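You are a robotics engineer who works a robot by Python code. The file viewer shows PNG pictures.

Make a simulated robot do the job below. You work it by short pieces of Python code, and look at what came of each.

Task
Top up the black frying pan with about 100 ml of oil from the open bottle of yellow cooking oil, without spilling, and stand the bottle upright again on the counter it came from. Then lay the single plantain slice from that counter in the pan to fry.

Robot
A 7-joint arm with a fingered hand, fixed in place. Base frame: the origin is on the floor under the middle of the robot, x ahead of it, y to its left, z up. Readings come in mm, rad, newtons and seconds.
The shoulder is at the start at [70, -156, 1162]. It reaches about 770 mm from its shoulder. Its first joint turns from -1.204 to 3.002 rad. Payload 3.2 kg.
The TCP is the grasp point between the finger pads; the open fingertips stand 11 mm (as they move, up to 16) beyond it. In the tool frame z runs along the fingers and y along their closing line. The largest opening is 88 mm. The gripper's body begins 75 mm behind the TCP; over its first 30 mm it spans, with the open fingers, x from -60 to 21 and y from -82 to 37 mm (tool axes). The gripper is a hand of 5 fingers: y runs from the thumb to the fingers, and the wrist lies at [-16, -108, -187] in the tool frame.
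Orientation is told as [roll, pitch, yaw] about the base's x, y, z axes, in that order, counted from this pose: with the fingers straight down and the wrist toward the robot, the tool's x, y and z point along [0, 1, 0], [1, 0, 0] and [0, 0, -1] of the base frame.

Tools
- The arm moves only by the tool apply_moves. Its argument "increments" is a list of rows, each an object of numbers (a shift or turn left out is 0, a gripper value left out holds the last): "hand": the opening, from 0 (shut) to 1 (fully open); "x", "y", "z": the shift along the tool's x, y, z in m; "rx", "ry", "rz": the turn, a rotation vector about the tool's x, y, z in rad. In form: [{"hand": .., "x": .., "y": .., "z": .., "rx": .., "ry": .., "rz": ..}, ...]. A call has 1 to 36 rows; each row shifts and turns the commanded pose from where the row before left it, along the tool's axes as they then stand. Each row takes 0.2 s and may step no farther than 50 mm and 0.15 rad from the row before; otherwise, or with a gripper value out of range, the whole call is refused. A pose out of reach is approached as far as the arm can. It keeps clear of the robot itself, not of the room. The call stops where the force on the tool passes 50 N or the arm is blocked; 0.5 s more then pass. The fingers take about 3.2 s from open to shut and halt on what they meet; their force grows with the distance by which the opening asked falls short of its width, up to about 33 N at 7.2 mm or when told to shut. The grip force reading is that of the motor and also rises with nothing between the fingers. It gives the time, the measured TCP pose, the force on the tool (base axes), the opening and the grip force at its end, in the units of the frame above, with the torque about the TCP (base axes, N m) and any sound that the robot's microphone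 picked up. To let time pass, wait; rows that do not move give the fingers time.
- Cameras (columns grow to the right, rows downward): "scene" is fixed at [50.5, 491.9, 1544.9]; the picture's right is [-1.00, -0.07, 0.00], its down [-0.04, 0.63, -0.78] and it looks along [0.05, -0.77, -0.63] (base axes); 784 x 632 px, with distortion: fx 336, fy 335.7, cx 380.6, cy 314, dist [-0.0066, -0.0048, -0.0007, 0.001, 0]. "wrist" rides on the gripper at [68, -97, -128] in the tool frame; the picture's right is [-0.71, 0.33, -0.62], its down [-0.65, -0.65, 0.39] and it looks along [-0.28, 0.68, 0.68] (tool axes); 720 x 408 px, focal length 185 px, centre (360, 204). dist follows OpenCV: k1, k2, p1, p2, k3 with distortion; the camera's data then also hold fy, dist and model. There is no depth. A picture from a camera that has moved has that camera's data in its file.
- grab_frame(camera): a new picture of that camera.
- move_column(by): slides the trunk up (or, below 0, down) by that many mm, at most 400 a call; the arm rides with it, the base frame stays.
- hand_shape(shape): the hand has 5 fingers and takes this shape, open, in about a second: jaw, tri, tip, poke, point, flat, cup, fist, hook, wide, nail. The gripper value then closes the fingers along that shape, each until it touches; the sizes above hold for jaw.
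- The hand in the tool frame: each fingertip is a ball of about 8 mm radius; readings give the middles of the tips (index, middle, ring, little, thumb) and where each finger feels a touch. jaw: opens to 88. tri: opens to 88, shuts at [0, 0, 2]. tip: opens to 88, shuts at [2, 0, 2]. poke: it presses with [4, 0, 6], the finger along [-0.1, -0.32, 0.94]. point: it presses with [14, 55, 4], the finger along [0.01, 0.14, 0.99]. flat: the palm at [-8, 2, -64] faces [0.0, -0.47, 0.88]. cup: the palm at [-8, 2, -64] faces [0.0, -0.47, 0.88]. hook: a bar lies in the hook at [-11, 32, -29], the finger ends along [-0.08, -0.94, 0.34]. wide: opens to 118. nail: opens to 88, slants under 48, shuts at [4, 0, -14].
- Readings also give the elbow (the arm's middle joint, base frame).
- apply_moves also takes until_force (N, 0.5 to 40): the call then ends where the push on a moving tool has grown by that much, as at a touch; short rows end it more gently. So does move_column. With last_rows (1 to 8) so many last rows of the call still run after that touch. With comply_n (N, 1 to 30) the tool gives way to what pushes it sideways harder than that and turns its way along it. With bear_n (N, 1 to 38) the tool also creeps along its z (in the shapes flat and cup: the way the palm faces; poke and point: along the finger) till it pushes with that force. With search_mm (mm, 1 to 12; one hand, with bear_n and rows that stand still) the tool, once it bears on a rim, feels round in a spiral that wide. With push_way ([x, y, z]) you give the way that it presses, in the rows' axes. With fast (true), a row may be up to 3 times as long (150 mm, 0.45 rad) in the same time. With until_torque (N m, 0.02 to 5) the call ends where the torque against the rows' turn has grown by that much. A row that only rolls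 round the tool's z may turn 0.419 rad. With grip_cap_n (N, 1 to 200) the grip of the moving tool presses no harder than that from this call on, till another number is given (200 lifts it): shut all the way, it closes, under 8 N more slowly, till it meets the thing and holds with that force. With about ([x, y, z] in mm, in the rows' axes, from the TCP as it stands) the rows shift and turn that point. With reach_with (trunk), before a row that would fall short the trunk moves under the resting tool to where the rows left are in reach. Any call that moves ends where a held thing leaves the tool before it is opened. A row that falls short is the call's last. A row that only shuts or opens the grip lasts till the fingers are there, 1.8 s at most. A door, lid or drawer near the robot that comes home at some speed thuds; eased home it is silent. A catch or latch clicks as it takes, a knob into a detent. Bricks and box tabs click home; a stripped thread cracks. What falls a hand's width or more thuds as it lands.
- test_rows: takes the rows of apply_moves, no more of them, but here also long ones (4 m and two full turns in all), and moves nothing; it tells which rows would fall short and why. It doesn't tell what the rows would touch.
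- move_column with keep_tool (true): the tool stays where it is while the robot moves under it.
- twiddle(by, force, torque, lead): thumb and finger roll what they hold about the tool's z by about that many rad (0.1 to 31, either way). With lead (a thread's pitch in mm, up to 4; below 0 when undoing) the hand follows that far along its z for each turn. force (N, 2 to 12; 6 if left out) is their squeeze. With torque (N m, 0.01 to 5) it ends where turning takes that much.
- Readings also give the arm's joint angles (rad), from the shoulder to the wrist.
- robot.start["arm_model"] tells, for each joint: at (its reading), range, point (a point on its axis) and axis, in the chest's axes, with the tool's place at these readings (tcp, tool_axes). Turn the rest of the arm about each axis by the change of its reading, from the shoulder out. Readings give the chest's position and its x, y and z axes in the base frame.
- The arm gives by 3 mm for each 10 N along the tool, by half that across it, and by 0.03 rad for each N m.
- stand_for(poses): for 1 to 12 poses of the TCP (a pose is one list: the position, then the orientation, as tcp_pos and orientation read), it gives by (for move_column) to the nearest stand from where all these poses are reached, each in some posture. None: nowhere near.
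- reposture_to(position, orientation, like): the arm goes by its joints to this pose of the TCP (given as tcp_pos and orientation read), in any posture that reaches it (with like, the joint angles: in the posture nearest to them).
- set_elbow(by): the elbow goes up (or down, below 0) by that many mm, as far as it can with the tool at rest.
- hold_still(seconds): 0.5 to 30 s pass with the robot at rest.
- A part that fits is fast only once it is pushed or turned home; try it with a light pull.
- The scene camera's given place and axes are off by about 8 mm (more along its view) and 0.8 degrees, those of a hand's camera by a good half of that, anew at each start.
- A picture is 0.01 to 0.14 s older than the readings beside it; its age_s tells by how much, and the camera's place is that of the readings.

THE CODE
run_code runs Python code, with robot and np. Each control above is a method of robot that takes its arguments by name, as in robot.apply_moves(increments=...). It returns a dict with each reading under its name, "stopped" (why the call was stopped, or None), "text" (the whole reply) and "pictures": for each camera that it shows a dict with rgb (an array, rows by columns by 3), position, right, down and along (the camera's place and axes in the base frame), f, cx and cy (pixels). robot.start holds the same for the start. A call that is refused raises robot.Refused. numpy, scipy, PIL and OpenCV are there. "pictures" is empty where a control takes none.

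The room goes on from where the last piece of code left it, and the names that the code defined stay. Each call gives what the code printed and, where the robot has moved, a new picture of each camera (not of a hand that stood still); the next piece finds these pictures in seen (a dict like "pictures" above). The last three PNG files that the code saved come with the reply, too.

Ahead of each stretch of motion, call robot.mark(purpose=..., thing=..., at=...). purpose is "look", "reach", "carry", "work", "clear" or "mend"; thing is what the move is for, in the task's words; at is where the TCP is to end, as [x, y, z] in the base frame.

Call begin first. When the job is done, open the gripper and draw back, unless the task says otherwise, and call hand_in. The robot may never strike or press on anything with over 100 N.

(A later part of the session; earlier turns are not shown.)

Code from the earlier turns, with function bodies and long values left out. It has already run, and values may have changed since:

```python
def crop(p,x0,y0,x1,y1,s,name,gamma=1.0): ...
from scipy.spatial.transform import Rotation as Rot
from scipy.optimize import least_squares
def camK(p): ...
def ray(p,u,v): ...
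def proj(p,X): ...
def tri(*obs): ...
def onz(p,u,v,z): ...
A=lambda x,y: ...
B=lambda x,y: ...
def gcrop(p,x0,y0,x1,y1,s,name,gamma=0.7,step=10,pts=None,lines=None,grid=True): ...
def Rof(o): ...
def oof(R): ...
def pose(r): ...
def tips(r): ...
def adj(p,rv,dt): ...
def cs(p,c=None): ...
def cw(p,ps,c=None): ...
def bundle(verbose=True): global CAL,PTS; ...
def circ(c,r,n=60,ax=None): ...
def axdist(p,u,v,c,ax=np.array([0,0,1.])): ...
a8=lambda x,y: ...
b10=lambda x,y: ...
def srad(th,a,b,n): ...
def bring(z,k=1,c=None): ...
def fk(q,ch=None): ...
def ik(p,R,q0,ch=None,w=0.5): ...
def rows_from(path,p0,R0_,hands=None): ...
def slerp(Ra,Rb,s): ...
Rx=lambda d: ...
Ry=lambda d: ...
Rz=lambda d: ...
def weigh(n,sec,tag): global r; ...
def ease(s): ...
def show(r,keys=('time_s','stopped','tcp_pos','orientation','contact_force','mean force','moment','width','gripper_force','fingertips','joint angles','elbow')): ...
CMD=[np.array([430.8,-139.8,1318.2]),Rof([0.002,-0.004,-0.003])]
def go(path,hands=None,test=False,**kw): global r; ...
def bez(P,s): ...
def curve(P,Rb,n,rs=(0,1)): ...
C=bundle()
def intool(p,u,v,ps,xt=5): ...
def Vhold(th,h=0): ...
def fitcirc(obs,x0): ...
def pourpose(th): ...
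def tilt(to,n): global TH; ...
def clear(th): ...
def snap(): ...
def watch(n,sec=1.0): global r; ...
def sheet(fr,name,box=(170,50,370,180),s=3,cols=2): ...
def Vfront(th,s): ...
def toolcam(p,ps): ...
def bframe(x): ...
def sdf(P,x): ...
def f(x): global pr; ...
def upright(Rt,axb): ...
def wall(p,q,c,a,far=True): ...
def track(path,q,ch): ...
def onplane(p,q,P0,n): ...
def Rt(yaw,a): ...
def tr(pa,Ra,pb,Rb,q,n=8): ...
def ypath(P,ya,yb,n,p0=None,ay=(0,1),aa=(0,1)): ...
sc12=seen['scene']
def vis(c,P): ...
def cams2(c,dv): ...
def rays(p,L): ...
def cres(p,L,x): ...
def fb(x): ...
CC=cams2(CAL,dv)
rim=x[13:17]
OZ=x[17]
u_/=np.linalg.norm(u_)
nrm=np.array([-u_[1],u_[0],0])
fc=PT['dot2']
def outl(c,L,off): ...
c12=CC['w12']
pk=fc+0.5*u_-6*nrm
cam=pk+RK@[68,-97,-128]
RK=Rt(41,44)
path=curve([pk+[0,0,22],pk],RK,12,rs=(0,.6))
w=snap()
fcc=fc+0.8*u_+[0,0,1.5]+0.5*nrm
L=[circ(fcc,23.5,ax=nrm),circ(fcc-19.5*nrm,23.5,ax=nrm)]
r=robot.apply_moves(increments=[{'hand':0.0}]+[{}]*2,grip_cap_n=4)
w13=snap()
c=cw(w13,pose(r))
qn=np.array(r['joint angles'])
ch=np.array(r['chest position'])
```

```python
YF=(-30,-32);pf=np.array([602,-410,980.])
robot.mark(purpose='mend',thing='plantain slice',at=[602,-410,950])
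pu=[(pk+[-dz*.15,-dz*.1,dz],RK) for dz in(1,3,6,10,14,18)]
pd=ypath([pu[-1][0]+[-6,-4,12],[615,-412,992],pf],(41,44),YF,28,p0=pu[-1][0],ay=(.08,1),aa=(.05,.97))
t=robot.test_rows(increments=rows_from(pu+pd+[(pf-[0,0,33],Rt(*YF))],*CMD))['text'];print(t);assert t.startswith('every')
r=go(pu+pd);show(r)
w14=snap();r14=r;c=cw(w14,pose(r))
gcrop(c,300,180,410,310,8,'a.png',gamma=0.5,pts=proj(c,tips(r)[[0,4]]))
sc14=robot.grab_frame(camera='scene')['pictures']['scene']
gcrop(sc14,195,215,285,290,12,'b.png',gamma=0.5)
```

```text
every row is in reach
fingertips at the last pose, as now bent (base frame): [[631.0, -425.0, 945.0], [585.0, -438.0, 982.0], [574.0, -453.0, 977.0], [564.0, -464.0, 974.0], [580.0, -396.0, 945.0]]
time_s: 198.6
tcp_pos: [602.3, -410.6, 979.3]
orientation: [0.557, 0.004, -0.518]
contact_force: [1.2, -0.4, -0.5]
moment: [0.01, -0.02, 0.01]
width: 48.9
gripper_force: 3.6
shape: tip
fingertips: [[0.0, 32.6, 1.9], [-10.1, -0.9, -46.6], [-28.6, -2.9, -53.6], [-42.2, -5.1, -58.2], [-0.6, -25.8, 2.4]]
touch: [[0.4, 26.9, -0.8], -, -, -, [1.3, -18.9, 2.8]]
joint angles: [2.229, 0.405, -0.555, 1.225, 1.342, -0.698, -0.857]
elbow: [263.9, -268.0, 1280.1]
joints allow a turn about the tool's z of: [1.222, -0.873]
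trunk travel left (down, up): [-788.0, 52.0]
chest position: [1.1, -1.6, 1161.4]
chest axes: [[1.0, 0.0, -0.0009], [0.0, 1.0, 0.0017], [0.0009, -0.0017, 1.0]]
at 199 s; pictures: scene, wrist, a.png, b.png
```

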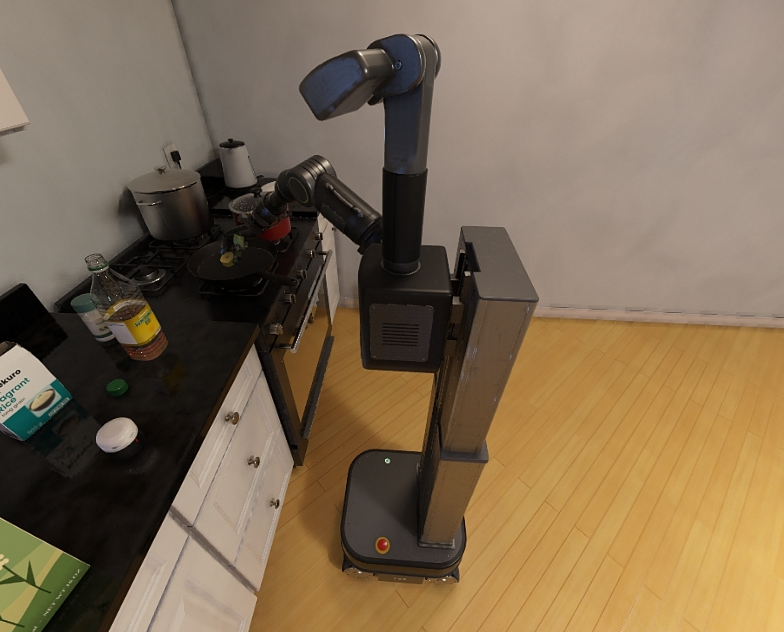

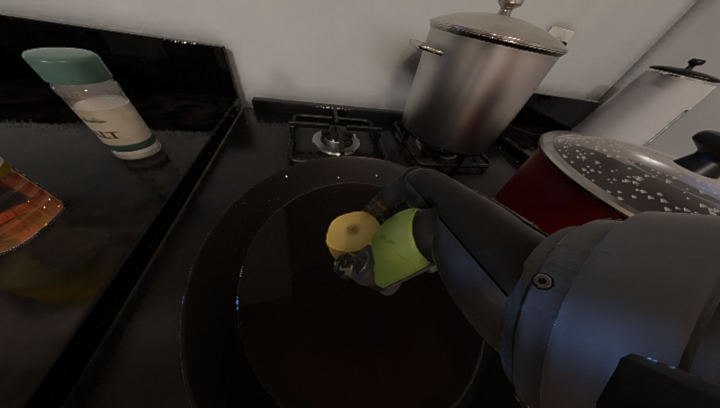

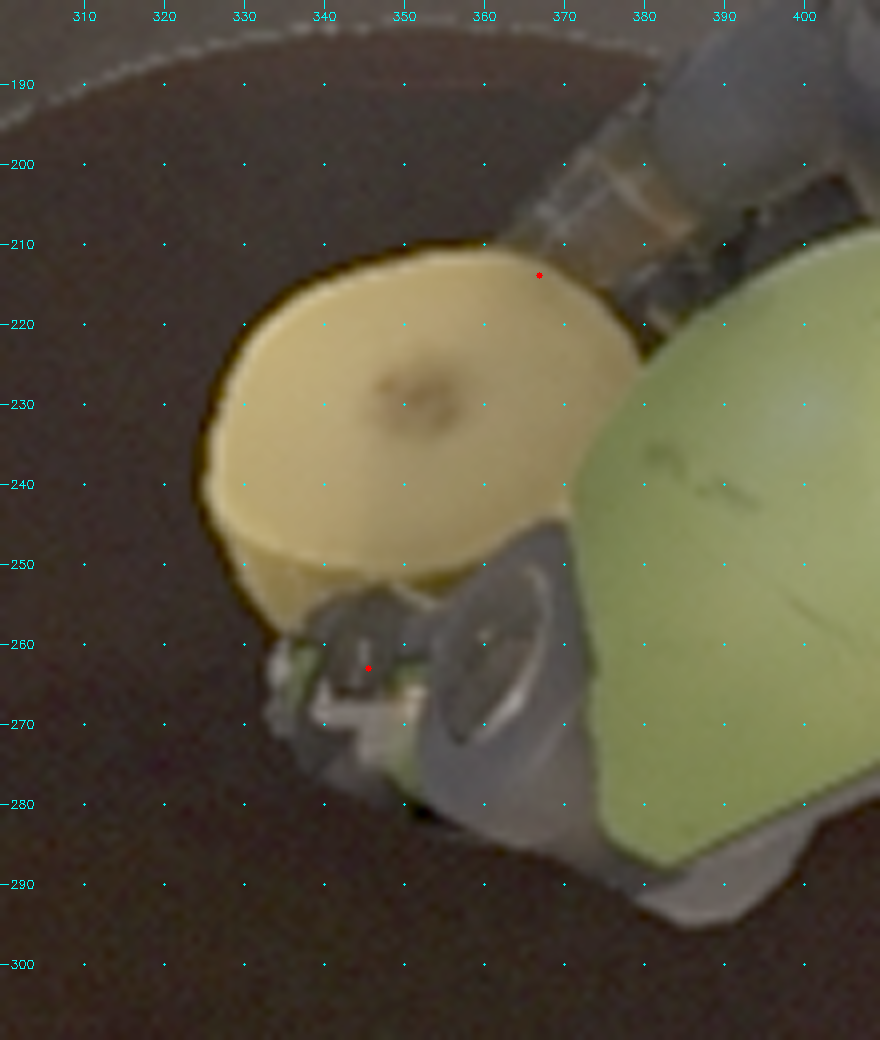

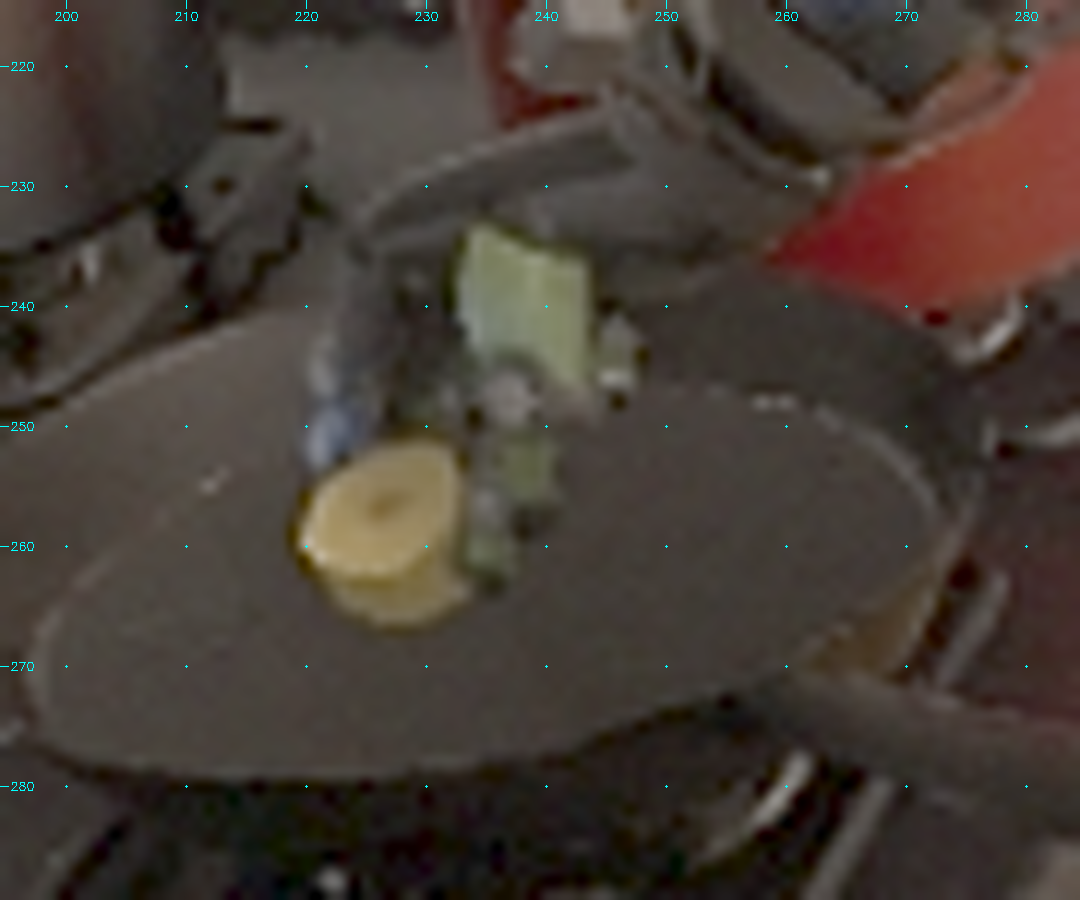

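```python
RF=Rt(*YF)
zs=[978,975,972,969.5,967,965,963,961,959.5,958,956.5,955,954,953,952,951,950,949,948]
r=go([(np.array([602,-410,z]),RF) for z in zs],until_force=2.5);show(r)
weigh(1,1.0,'floor');print(r['tcp_pos'],r.get('touch'),r['width'])
w15=snap();c=cw(w15,pose(r));t,R=pose(r)
ctr=t+R@[1,4,2]+[0,0,7.5]
L=[circ(ctr,23.5),circ(ctr-[0,0,19.5],23.5)]
gcrop(c,300,180,410,310,8,'a.png',gamma=0.5,lines=[proj(c,l) for l in L])
sc15=robot.grab_frame(camera='scene')['pictures']['scene']
gcrop(sc15,195,215,285,290,12,'b.png',gamma=0.5)
```

```text
time_s: 202.6
tcp_pos: [601.8, -408.9, 949.6]
orientation: [0.558, 0.003, -0.52]
contact_force: [-0.6, -1.2, 0.6]
moment: [0.04, 0.01, 0.03]
width: 49.0
gripper_force: 4.1
shape: tip
fingertips: [[0.0, 32.6, 1.9], [-10.1, -0.9, -46.6], [-28.6, -2.9, -53.6], [-42.2, -5.1, -58.2], [-0.6, -25.8, 2.4]]
touch: [[-0.3, 27.2, 0.0], -, -, -, [1.2, -19.4, 2.7]]
joint angles: [2.152, 0.438, -0.513, 1.199, 1.401, -0.674, -0.929]
elbow: [266.2, -275.3, 1262.3]
joints allow a turn about the tool's z of: [1.396, -0.698]
trunk travel left (down, up): [-788.0, 52.0]
chest position: [1.0, -1.7, 1161.4]
chest axes: [[1.0, 0.0, -0.0008], [0.0, 1.0, 0.0018], [0.0008, -0.0018, 1.0]]
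floor 
 [[-0.26 -0.27  0.41  0.    0.02  0.01]] 
mean [-0.26 -0.27  0.41  0.    0.02  0.01] sd 
[601.7, -408.9, 949.7] [[0.2, 26.6, 0.6], None, None, None, [0.6, -18.7, 3.2]] 49.0
at 204 s; pictures: scene, wrist, a.png, b.png
```

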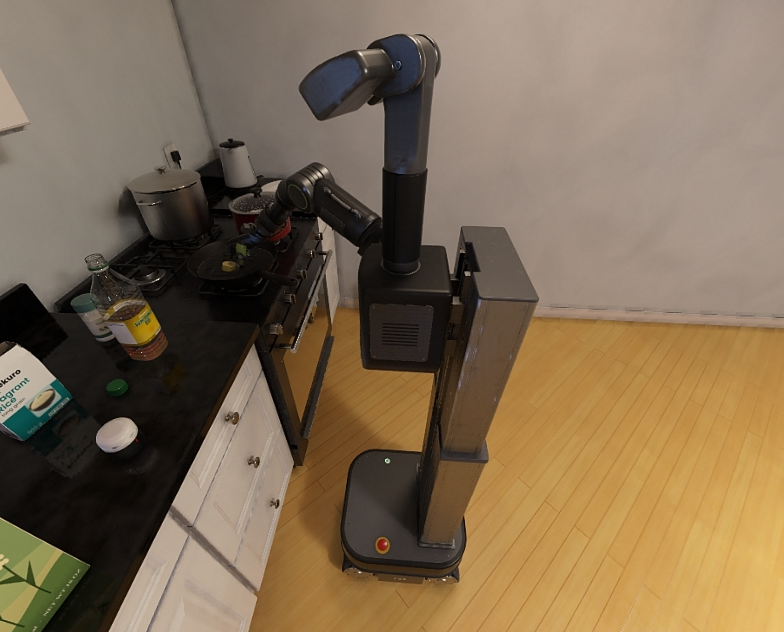

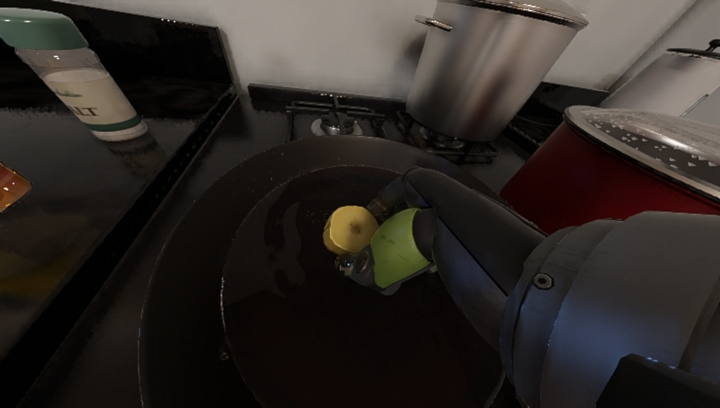

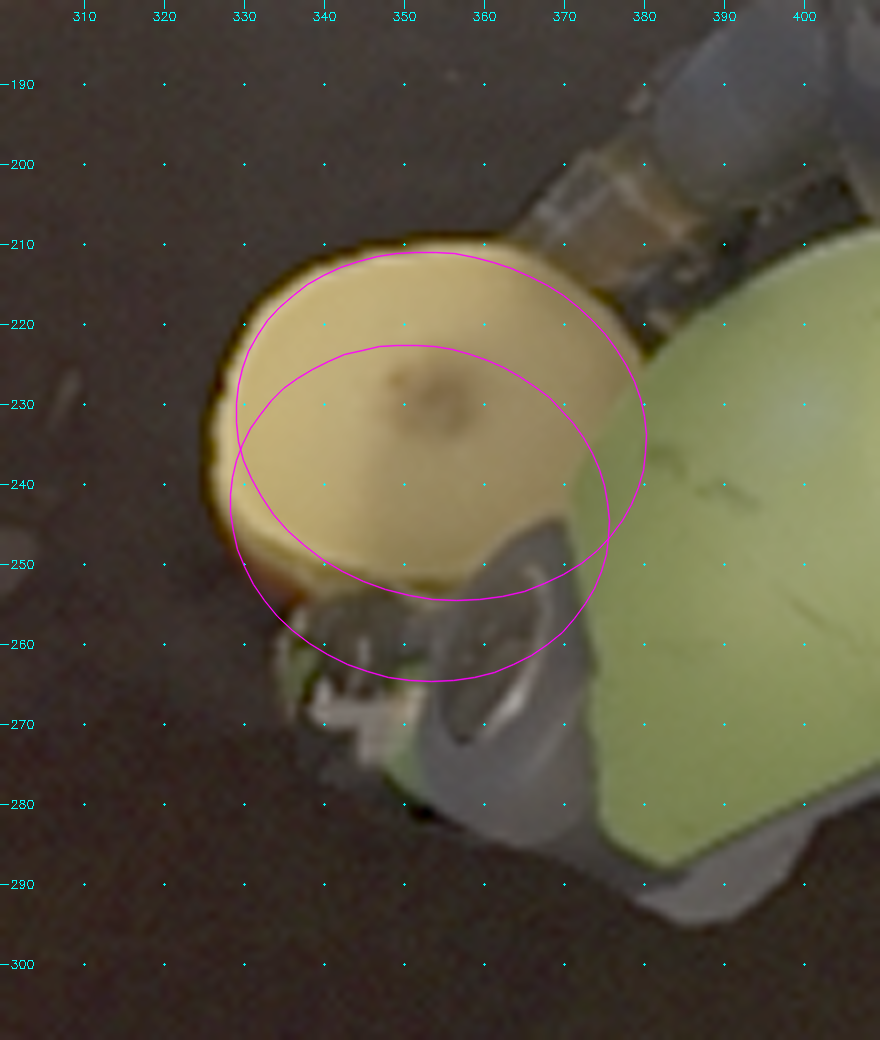

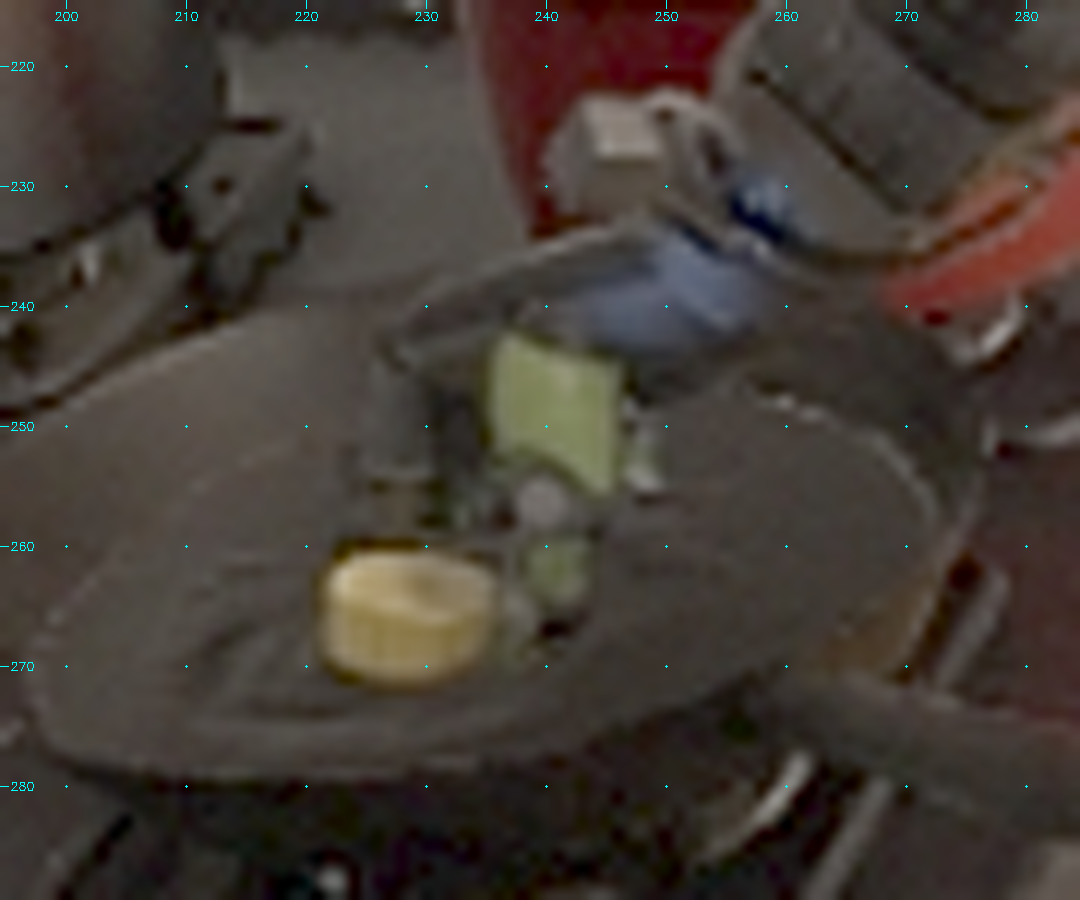

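```python
fr=[(i,0,snap()) for i in range(6)]
fs=[(i,0,robot.grab_frame(camera='scene')['pictures']['scene']) for i in range(6)]
sheet(fr,'a.png',box=(305,190,385,280),s=5,cols=3)
sheet(fs,'b.png',box=(210,248,250,280),s=10,cols=3)
```

```text
at 209 s; pictures: a.png, b.png
```

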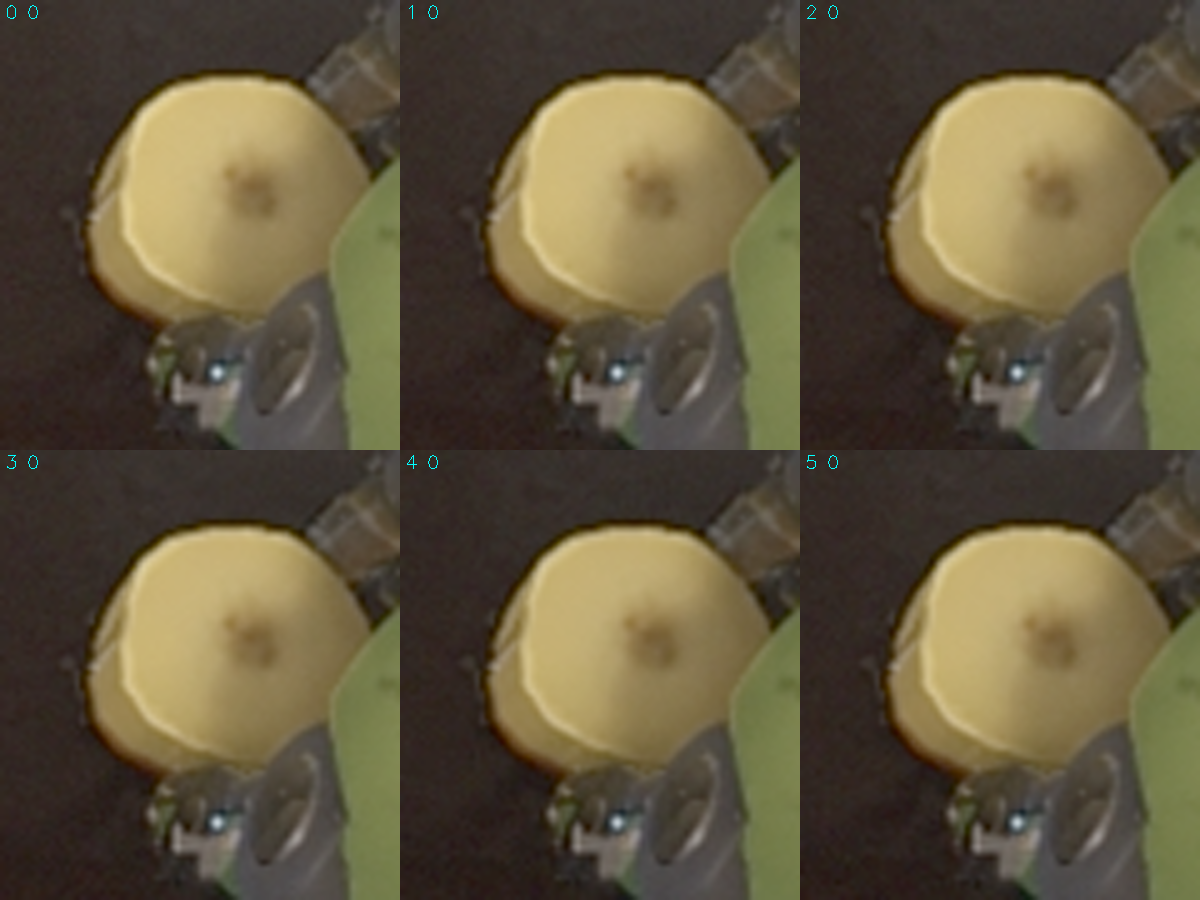

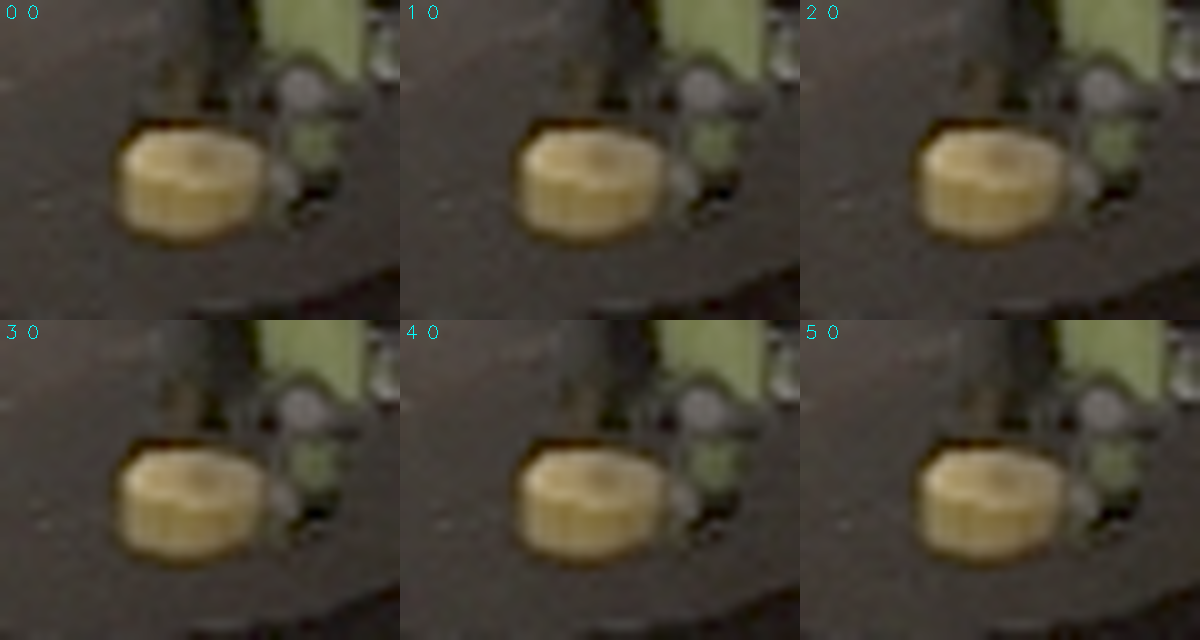

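```python
weigh(1,4.0,'held in oil');print(r['tcp_pos'],r.get('touch'))
w16=snap();c16=cw(w16,pose(r));c14=cw(w14,pose(r14))
t,R=pose(r14)
a14=np.array([np.cos(np.radians(44)),0,-np.sin(np.radians(44))])
pin=np.array([0.8,4,1.7])
top14=[(325,237),(327,227),(331,219.5),(339,213.5),(350,210.7),(361,210),(369,213),(376,218.5),(379.5,224),(328,246),(337,249.3),(348,251.3),(357,250.7)]
OUT=np.array([R.T@(onplane(c14,q,t+R@(pin+7*a14),R@a14)-t) for q in top14+[(352,228.7)]])
from scipy.interpolate import splprep,splev
order=[12,11,10,9,0,1,2,3,4,5,6,7,8]
tck,_=splprep(OUT[order].T,s=0);OD=np.array(splev(np.linspace(-.03,1.03,400),tck)).T
def fitslice(c,rr_,pts,dot):
    t,R=pose(rr_)
    def T(x,P): return t+((P-pin)@Rot.from_rotvec(x[:3]).as_matrix().T+pin+x[3:])@R.T
    def f(x):
        uv=proj(c,T(x,OD));return np.r_[[np.linalg.norm(uv-q,axis=1).min() for q in pts],proj(c,T(x,OUT[-1:]))[0]-dot,x[0]/.1,x[2]/.1,x[3:]/2]
    s=least_squares(f,np.array([0,.3,0,.1,.1,.1]),x_scale=[.05]*3+[1]*3);x=s.x
    n=R@Rot.from_rotvec(x[:3]).as_matrix()@a14;ctr=T(x,OUT[-1:])[0]
    print(x,'rms',np.std(s.fun),'normal',n,'tilt',np.degrees(np.arccos(n[2])),'top centre',ctr,'lowest',ctr[2]-19.5*n[2]-23*np.hypot(*n[:2]))
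q5=lambda x,y:(305+(x+.5)/5-.5,190+(y+.5)/5-.5)
fitslice(c16,r,[q5(*q) for q in[(138,108),(180,78),(230,71),(290,78),(330,113),(365,172),(122,170),(122,230),(160,277),(215,303),(260,313)]],q5(250,190))
fitslice(cw(w15,pose(r)),r,[(325.5,235),(327.5,225),(331,217.5),(339,211.5),(350,209.3),(361,209),(369,212.5),(376,218),(380,224),(330,245),(340,250.5),(351,252.5)],(353.5,229.3))
gcrop(c16,300,180,410,310,8,'a.png',gamma=0.6)
```

```text
held in oil 
 [[ 0.25 -0.01 -0.01  0.02  0.02  0.03]] 
mean [ 0.25 -0.01 -0.01  0.02  0.02  0.03] sd 
[602.3, -409.7, 949.0] [[2.3, 26.6, 2.3], None, None, None, [1.8, -19.3, 2.3]]
[-0.025  0.545 -0.053  0.518  1.655 -0.906] rms 0.4881442980852295 normal [-0.185 -0.233  0.955] tilt 17.29066897890898 top centre [ 608.499 -409.016  956.964] lowest 931.5091671818332
[-0.039  0.158 -0.016 -0.954  0.956 -2.05 ] rms 0.4288086160732949 normal [0.012 0.095 0.995] tilt 5.509743877659227 top centre [ 608.611 -407.922  955.775] lowest 934.157177149106
at 216 s; pictures: scene, wrist, a.png
```

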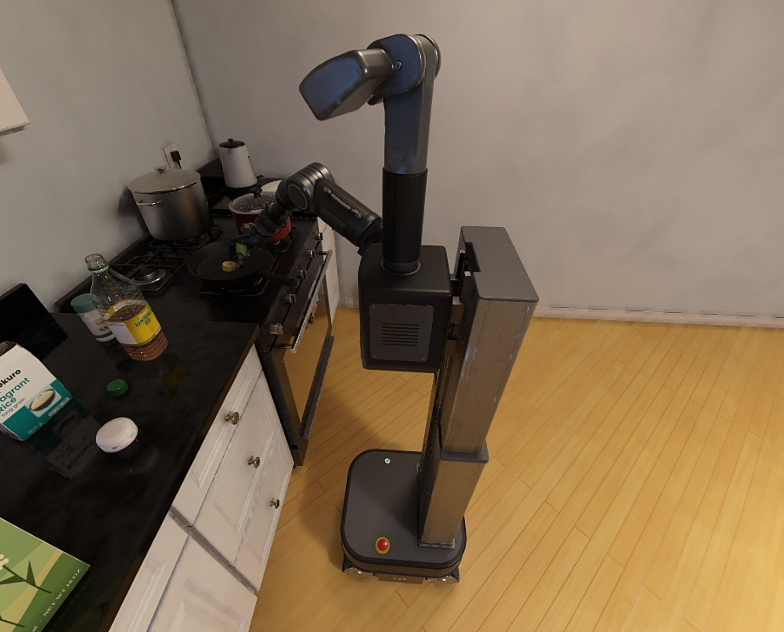

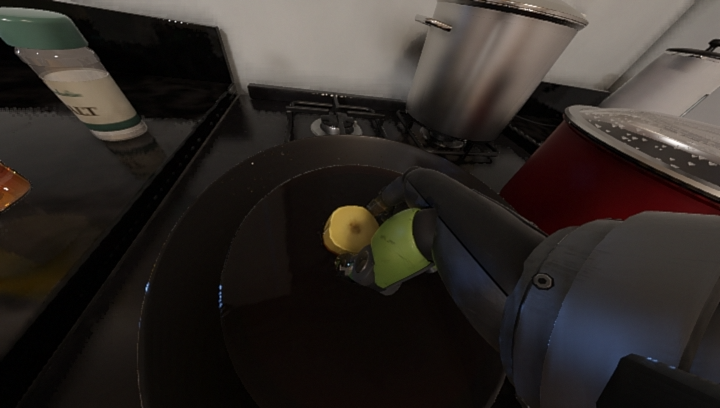

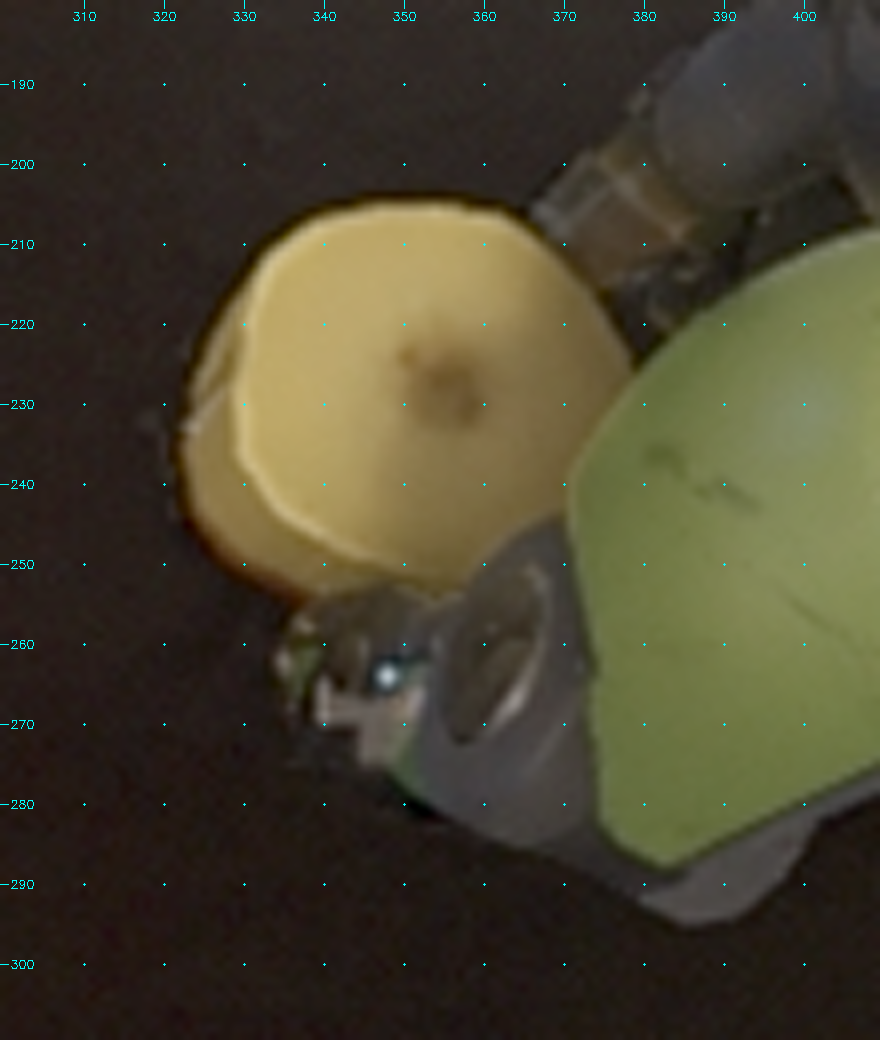

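```python
zs=np.arange(947.2,941.9,-0.75)
r=go([(np.array([602,-410,z]),RF) for z in zs],until_force=2.0);show(r)
fr=[(i,0,snap()) for i in range(3)]
weigh(1,1.5,'floor');print(r['tcp_pos'],r.get('touch'),r['width'])
fr+=[(i+3,0,snap()) for i in range(3)]
fs=[(i,0,robot.grab_frame(camera='scene')['pictures']['scene']) for i in range(3)]
sheet(fr,'a.png',box=(305,190,385,280),s=5,cols=3)
sheet(fs,'b.png',box=(210,248,250,280),s=10,cols=3)
```

```text
STOPPED stopped in row 5: the force on the tool changed by as much as was asked; the commanded pose now lies on the row's line, as far along as the tool got
time_s: 221.6
tcp_pos: [601.1, -410.6, 947.7]
orientation: [0.556, 0.003, -0.52]
contact_force: [-0.4, 0.0, 0.0]
moment: [-0.02, 0.03, 0.02]
width: 49.0
gripper_force: 4.0
shape: tip
fingertips: [[0.0, 32.6, 1.9], [-10.1, -0.9, -46.6], [-28.6, -2.9, -53.6], [-42.2, -5.1, -58.2], [0.6, -24.7, 2.2]]
touch: [[2.2, 26.3, 1.8], -, -, -, [-0.2, -20.4, 5.3]]
joint angles: [2.15, 0.442, -0.51, 1.199, 1.401, -0.672, -0.934]
elbow: [266.7, -274.2, 1260.0]
joints allow a turn about the tool's z of: [1.396, -0.698]
trunk travel left (down, up): [-788.0, 52.0]
chest position: [0.9, -1.5, 1161.4]
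chest axes: [[1.0, 0.0, -0.0008], [0.0, 1.0, 0.0017], [0.0008, -0.0017, 1.0]]
stopped in row 5: the force on the tool changed by as much as was asked; the commanded pose now lies on the row's line, as far along as the tool got
floor 
 [[-0.01  0.08  0.6   0.01  0.01  0.  ]] 
mean [-0.01  0.08  0.6   0.01  0.01  0.  ] sd 
[601.1, -410.6, 947.8] [[2.2, 27.2, 1.7], None, None, None, [0.8, -19.3, 4.1]] 49.0
at 224 s; pictures: scene, wrist, a.png, b.png
```

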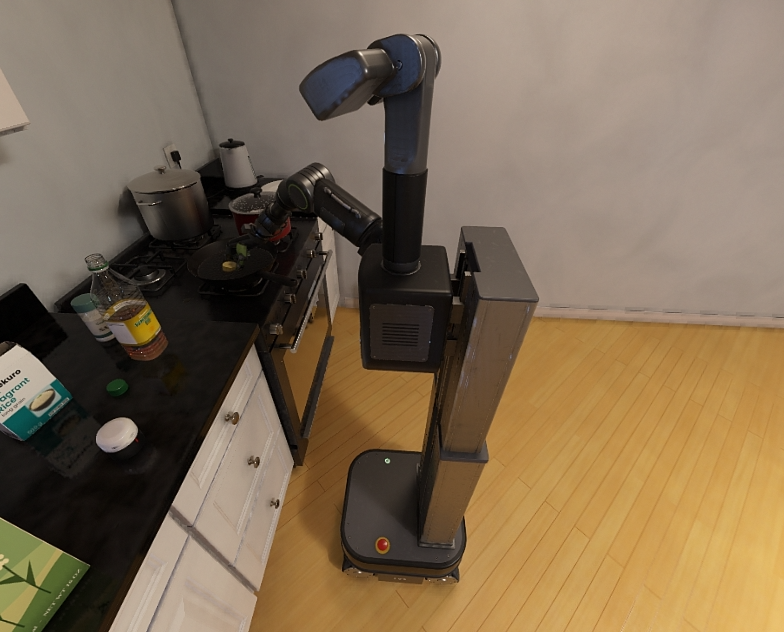

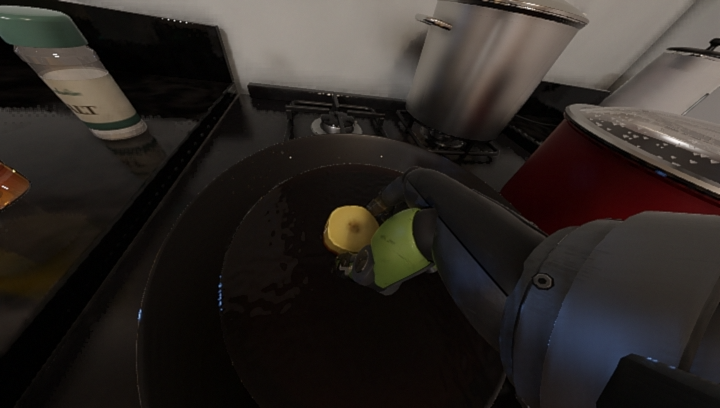

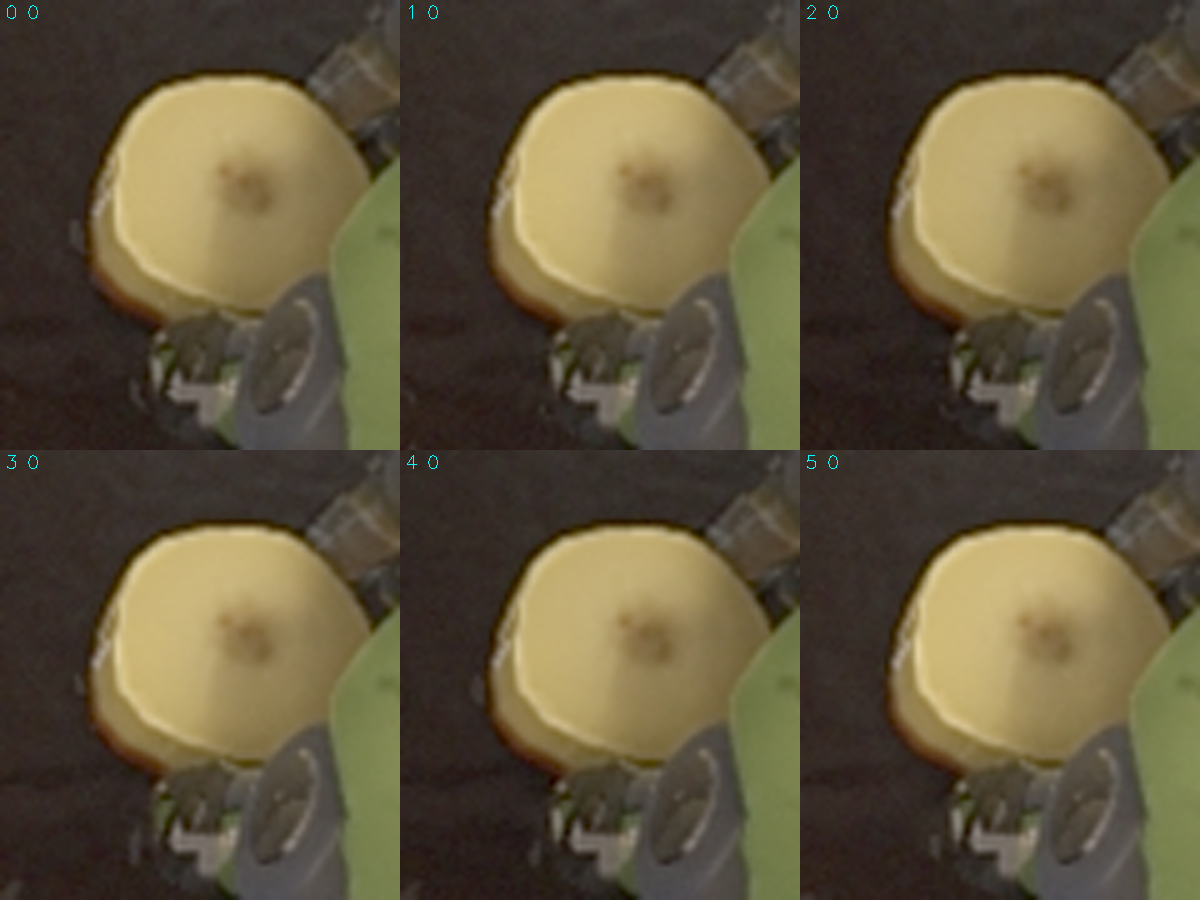

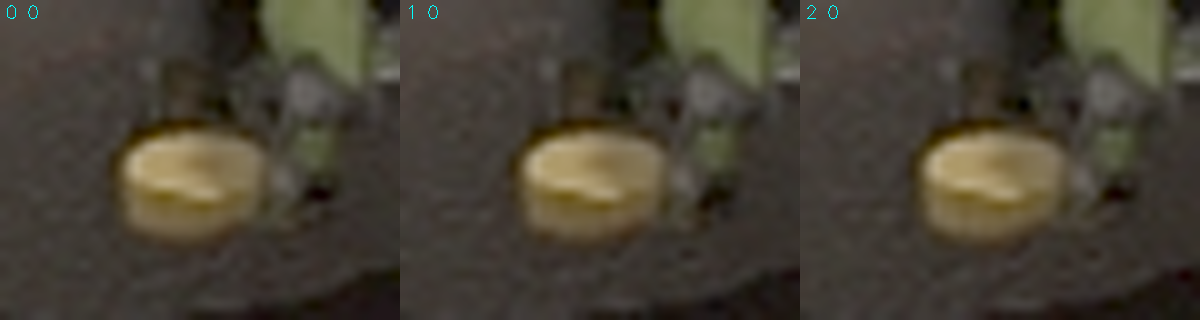

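```python
p,R=CMD[0].copy(),CMD[1]
r=go([(p-[0,0,dz],R) for dz in np.arange(0.75,6.1,0.75)],until_force=3.5);show(r)
fr=[(i,0,snap()) for i in range(3)]
weigh(1,1.5,'floor');print(r['tcp_pos'],r.get('touch'),r['width'])
fr+=[(i+3,0,snap()) for i in range(3)]
fs=[(i,0,robot.grab_frame(camera='scene')['pictures']['scene']) for i in range(3)]
sheet(fr,'a.png',box=(305,190,385,280),s=5,cols=3)
sheet(fs,'b.png',box=(210,248,250,280),s=10,cols=3)
```

```text
STOPPED stopped in row 6: the force on the tool changed by as much as was asked; the commanded pose now lies on the row's line, as far along as the tool got
time_s: 229.2
tcp_pos: [602.2, -408.9, 947.2]
orientation: [0.556, 0.005, -0.52]
contact_force: [-0.2, -1.0, 1.6]
moment: [-0.01, 0.02, 0.01]
width: 49.0
gripper_force: 3.6
shape: tip
fingertips: [[0.0, 32.6, 1.9], [-10.1, -0.9, -46.6], [-28.6, -2.9, -53.6], [-42.2, -5.1, -58.2], [0.6, -24.7, 2.2]]
touch: [[1.9, 26.7, 2.0], -, -, -, [-1.7, -21.1, 5.4]]
joint angles: [2.147, 0.442, -0.506, 1.194, 1.398, -0.672, -0.93]
elbow: [267.6, -274.1, 1259.6]
joints allow a turn about the tool's z of: [1.222, -0.698]
trunk travel left (down, up): [-788.0, 52.0]
chest position: [0.8, -1.6, 1161.4]
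chest axes: [[1.0, 0.0, -0.0007], [0.0, 1.0, 0.0017], [0.0007, -0.0017, 1.0]]
stopped in row 6: the force on the tool changed by as much as was asked; the commanded pose now lies on the row's line, as far along as the tool got
floor 
 [[-0.1  -0.26  1.37  0.    0.02 -0.01]] 
mean [-0.1  -0.26  1.37  0.    0.02 -0.01] sd 
[602.2, -408.9, 947.2] [[2.2, 26.4, 2.3], None, None, None, [-0.6, -21.4, 4.7]] 49.0
at 231 s; pictures: scene, wrist, a.png, b.png
```

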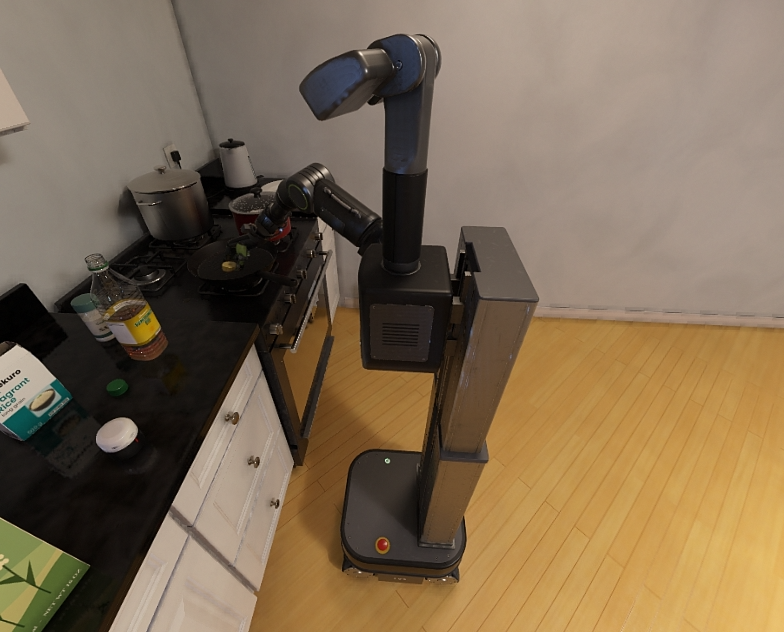

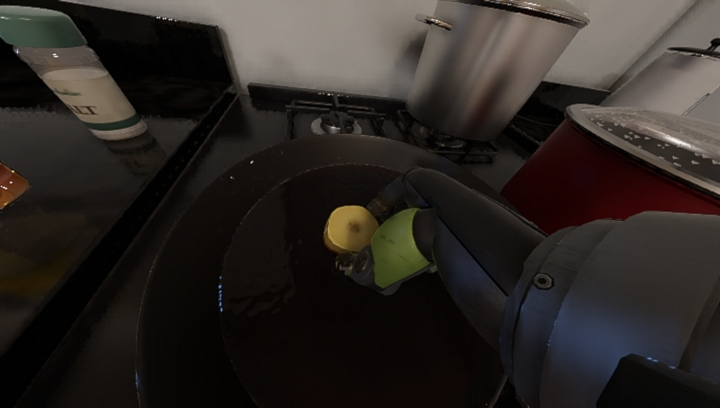

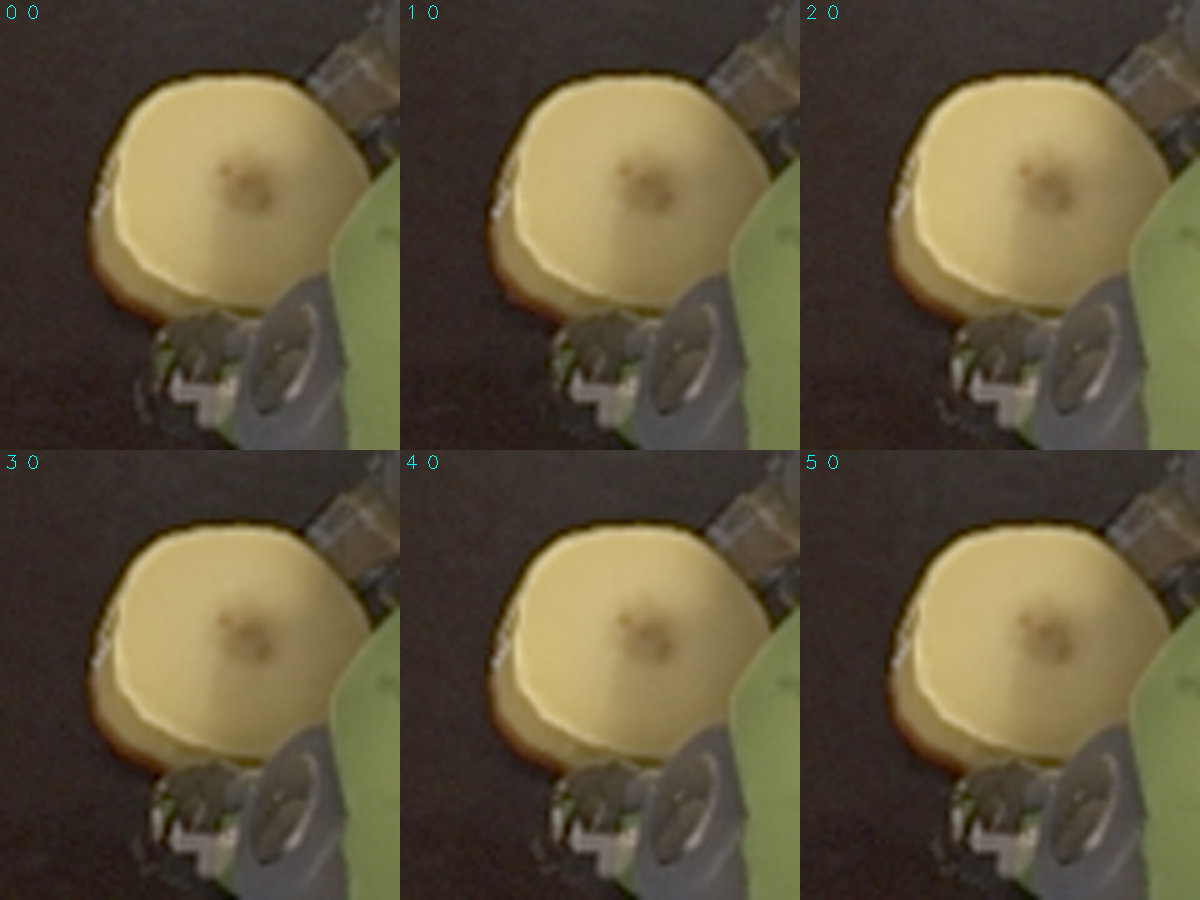

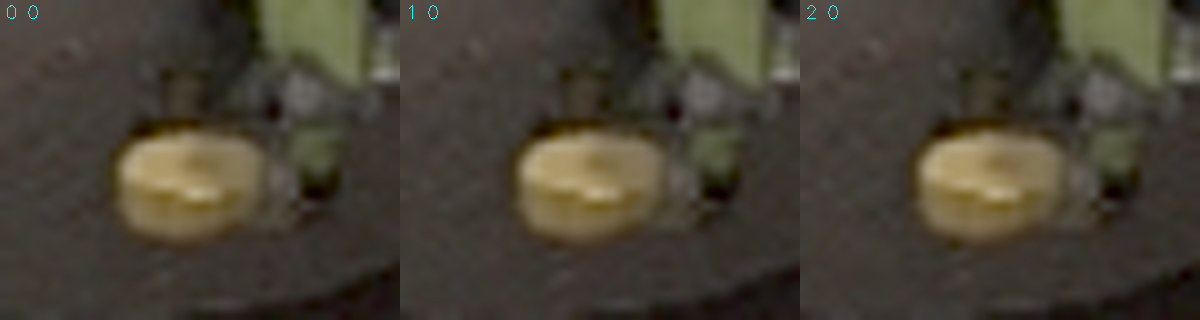

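```python
def avg(cam,n=6):
    ps_=[robot.grab_frame(camera=cam)['pictures'][cam] for i in range(n)];q=dict(ps_[-1]);q['rgb']=np.mean([p['rgb'] for p in ps_],0).astype(np.uint8);return q
w17=avg('wrist');sc17=avg('scene');r17=r;c17=cw(w17,pose(r))
d17,e=tri((c17,354.2,227.3),(C['s'],229.4,263.6));print('dot now',d17,e,pose(r)[1].T@(d17-pose(r)[0]))
d14,e=tri((c14,352,228.7),(C['s'],226.2,256.6));print('dot in air',d14,e,pose(r14)[1].T@(d14-pose(r14)[0]))
fitslice(c17,r,[q5(*q) for q in[(132,108),(178,77),(230,71),(290,77),(330,112),(365,172),(115,170),(115,228),(152,275),(210,302),(260,311)]],q5(247,188))
L=[circ(d17,23.5),circ(np.r_[d17[:2],OZ],23.5)]
gcrop(c17,310,195,390,275,12,'a.png',gamma=0.6,lines=[proj(c17,l) for l in L])
gcrop(sc17,212,250,248,280,26,'b.png',gamma=0.6,step=5,lines=[proj(C['s'],l) for l in L])
```

```text
dot now [ 605.229 -406.621  962.858] [0.5, 0.5] [ 11.225   1.449 -11.465]
dot in air [ 606.662 -404.599  989.695] [0.9, 0.9] [11.756  0.777 -4.928]
[-0.053  0.493 -0.047  1.654  3.161 -1.828] rms 0.6366819393035098 normal [-0.179 -0.178  0.968] tilt 14.62046624901468 top centre [ 610.103 -408.159  956.413] lowest 931.7385799762454
at 236 s; pictures: a.png, b.png
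```

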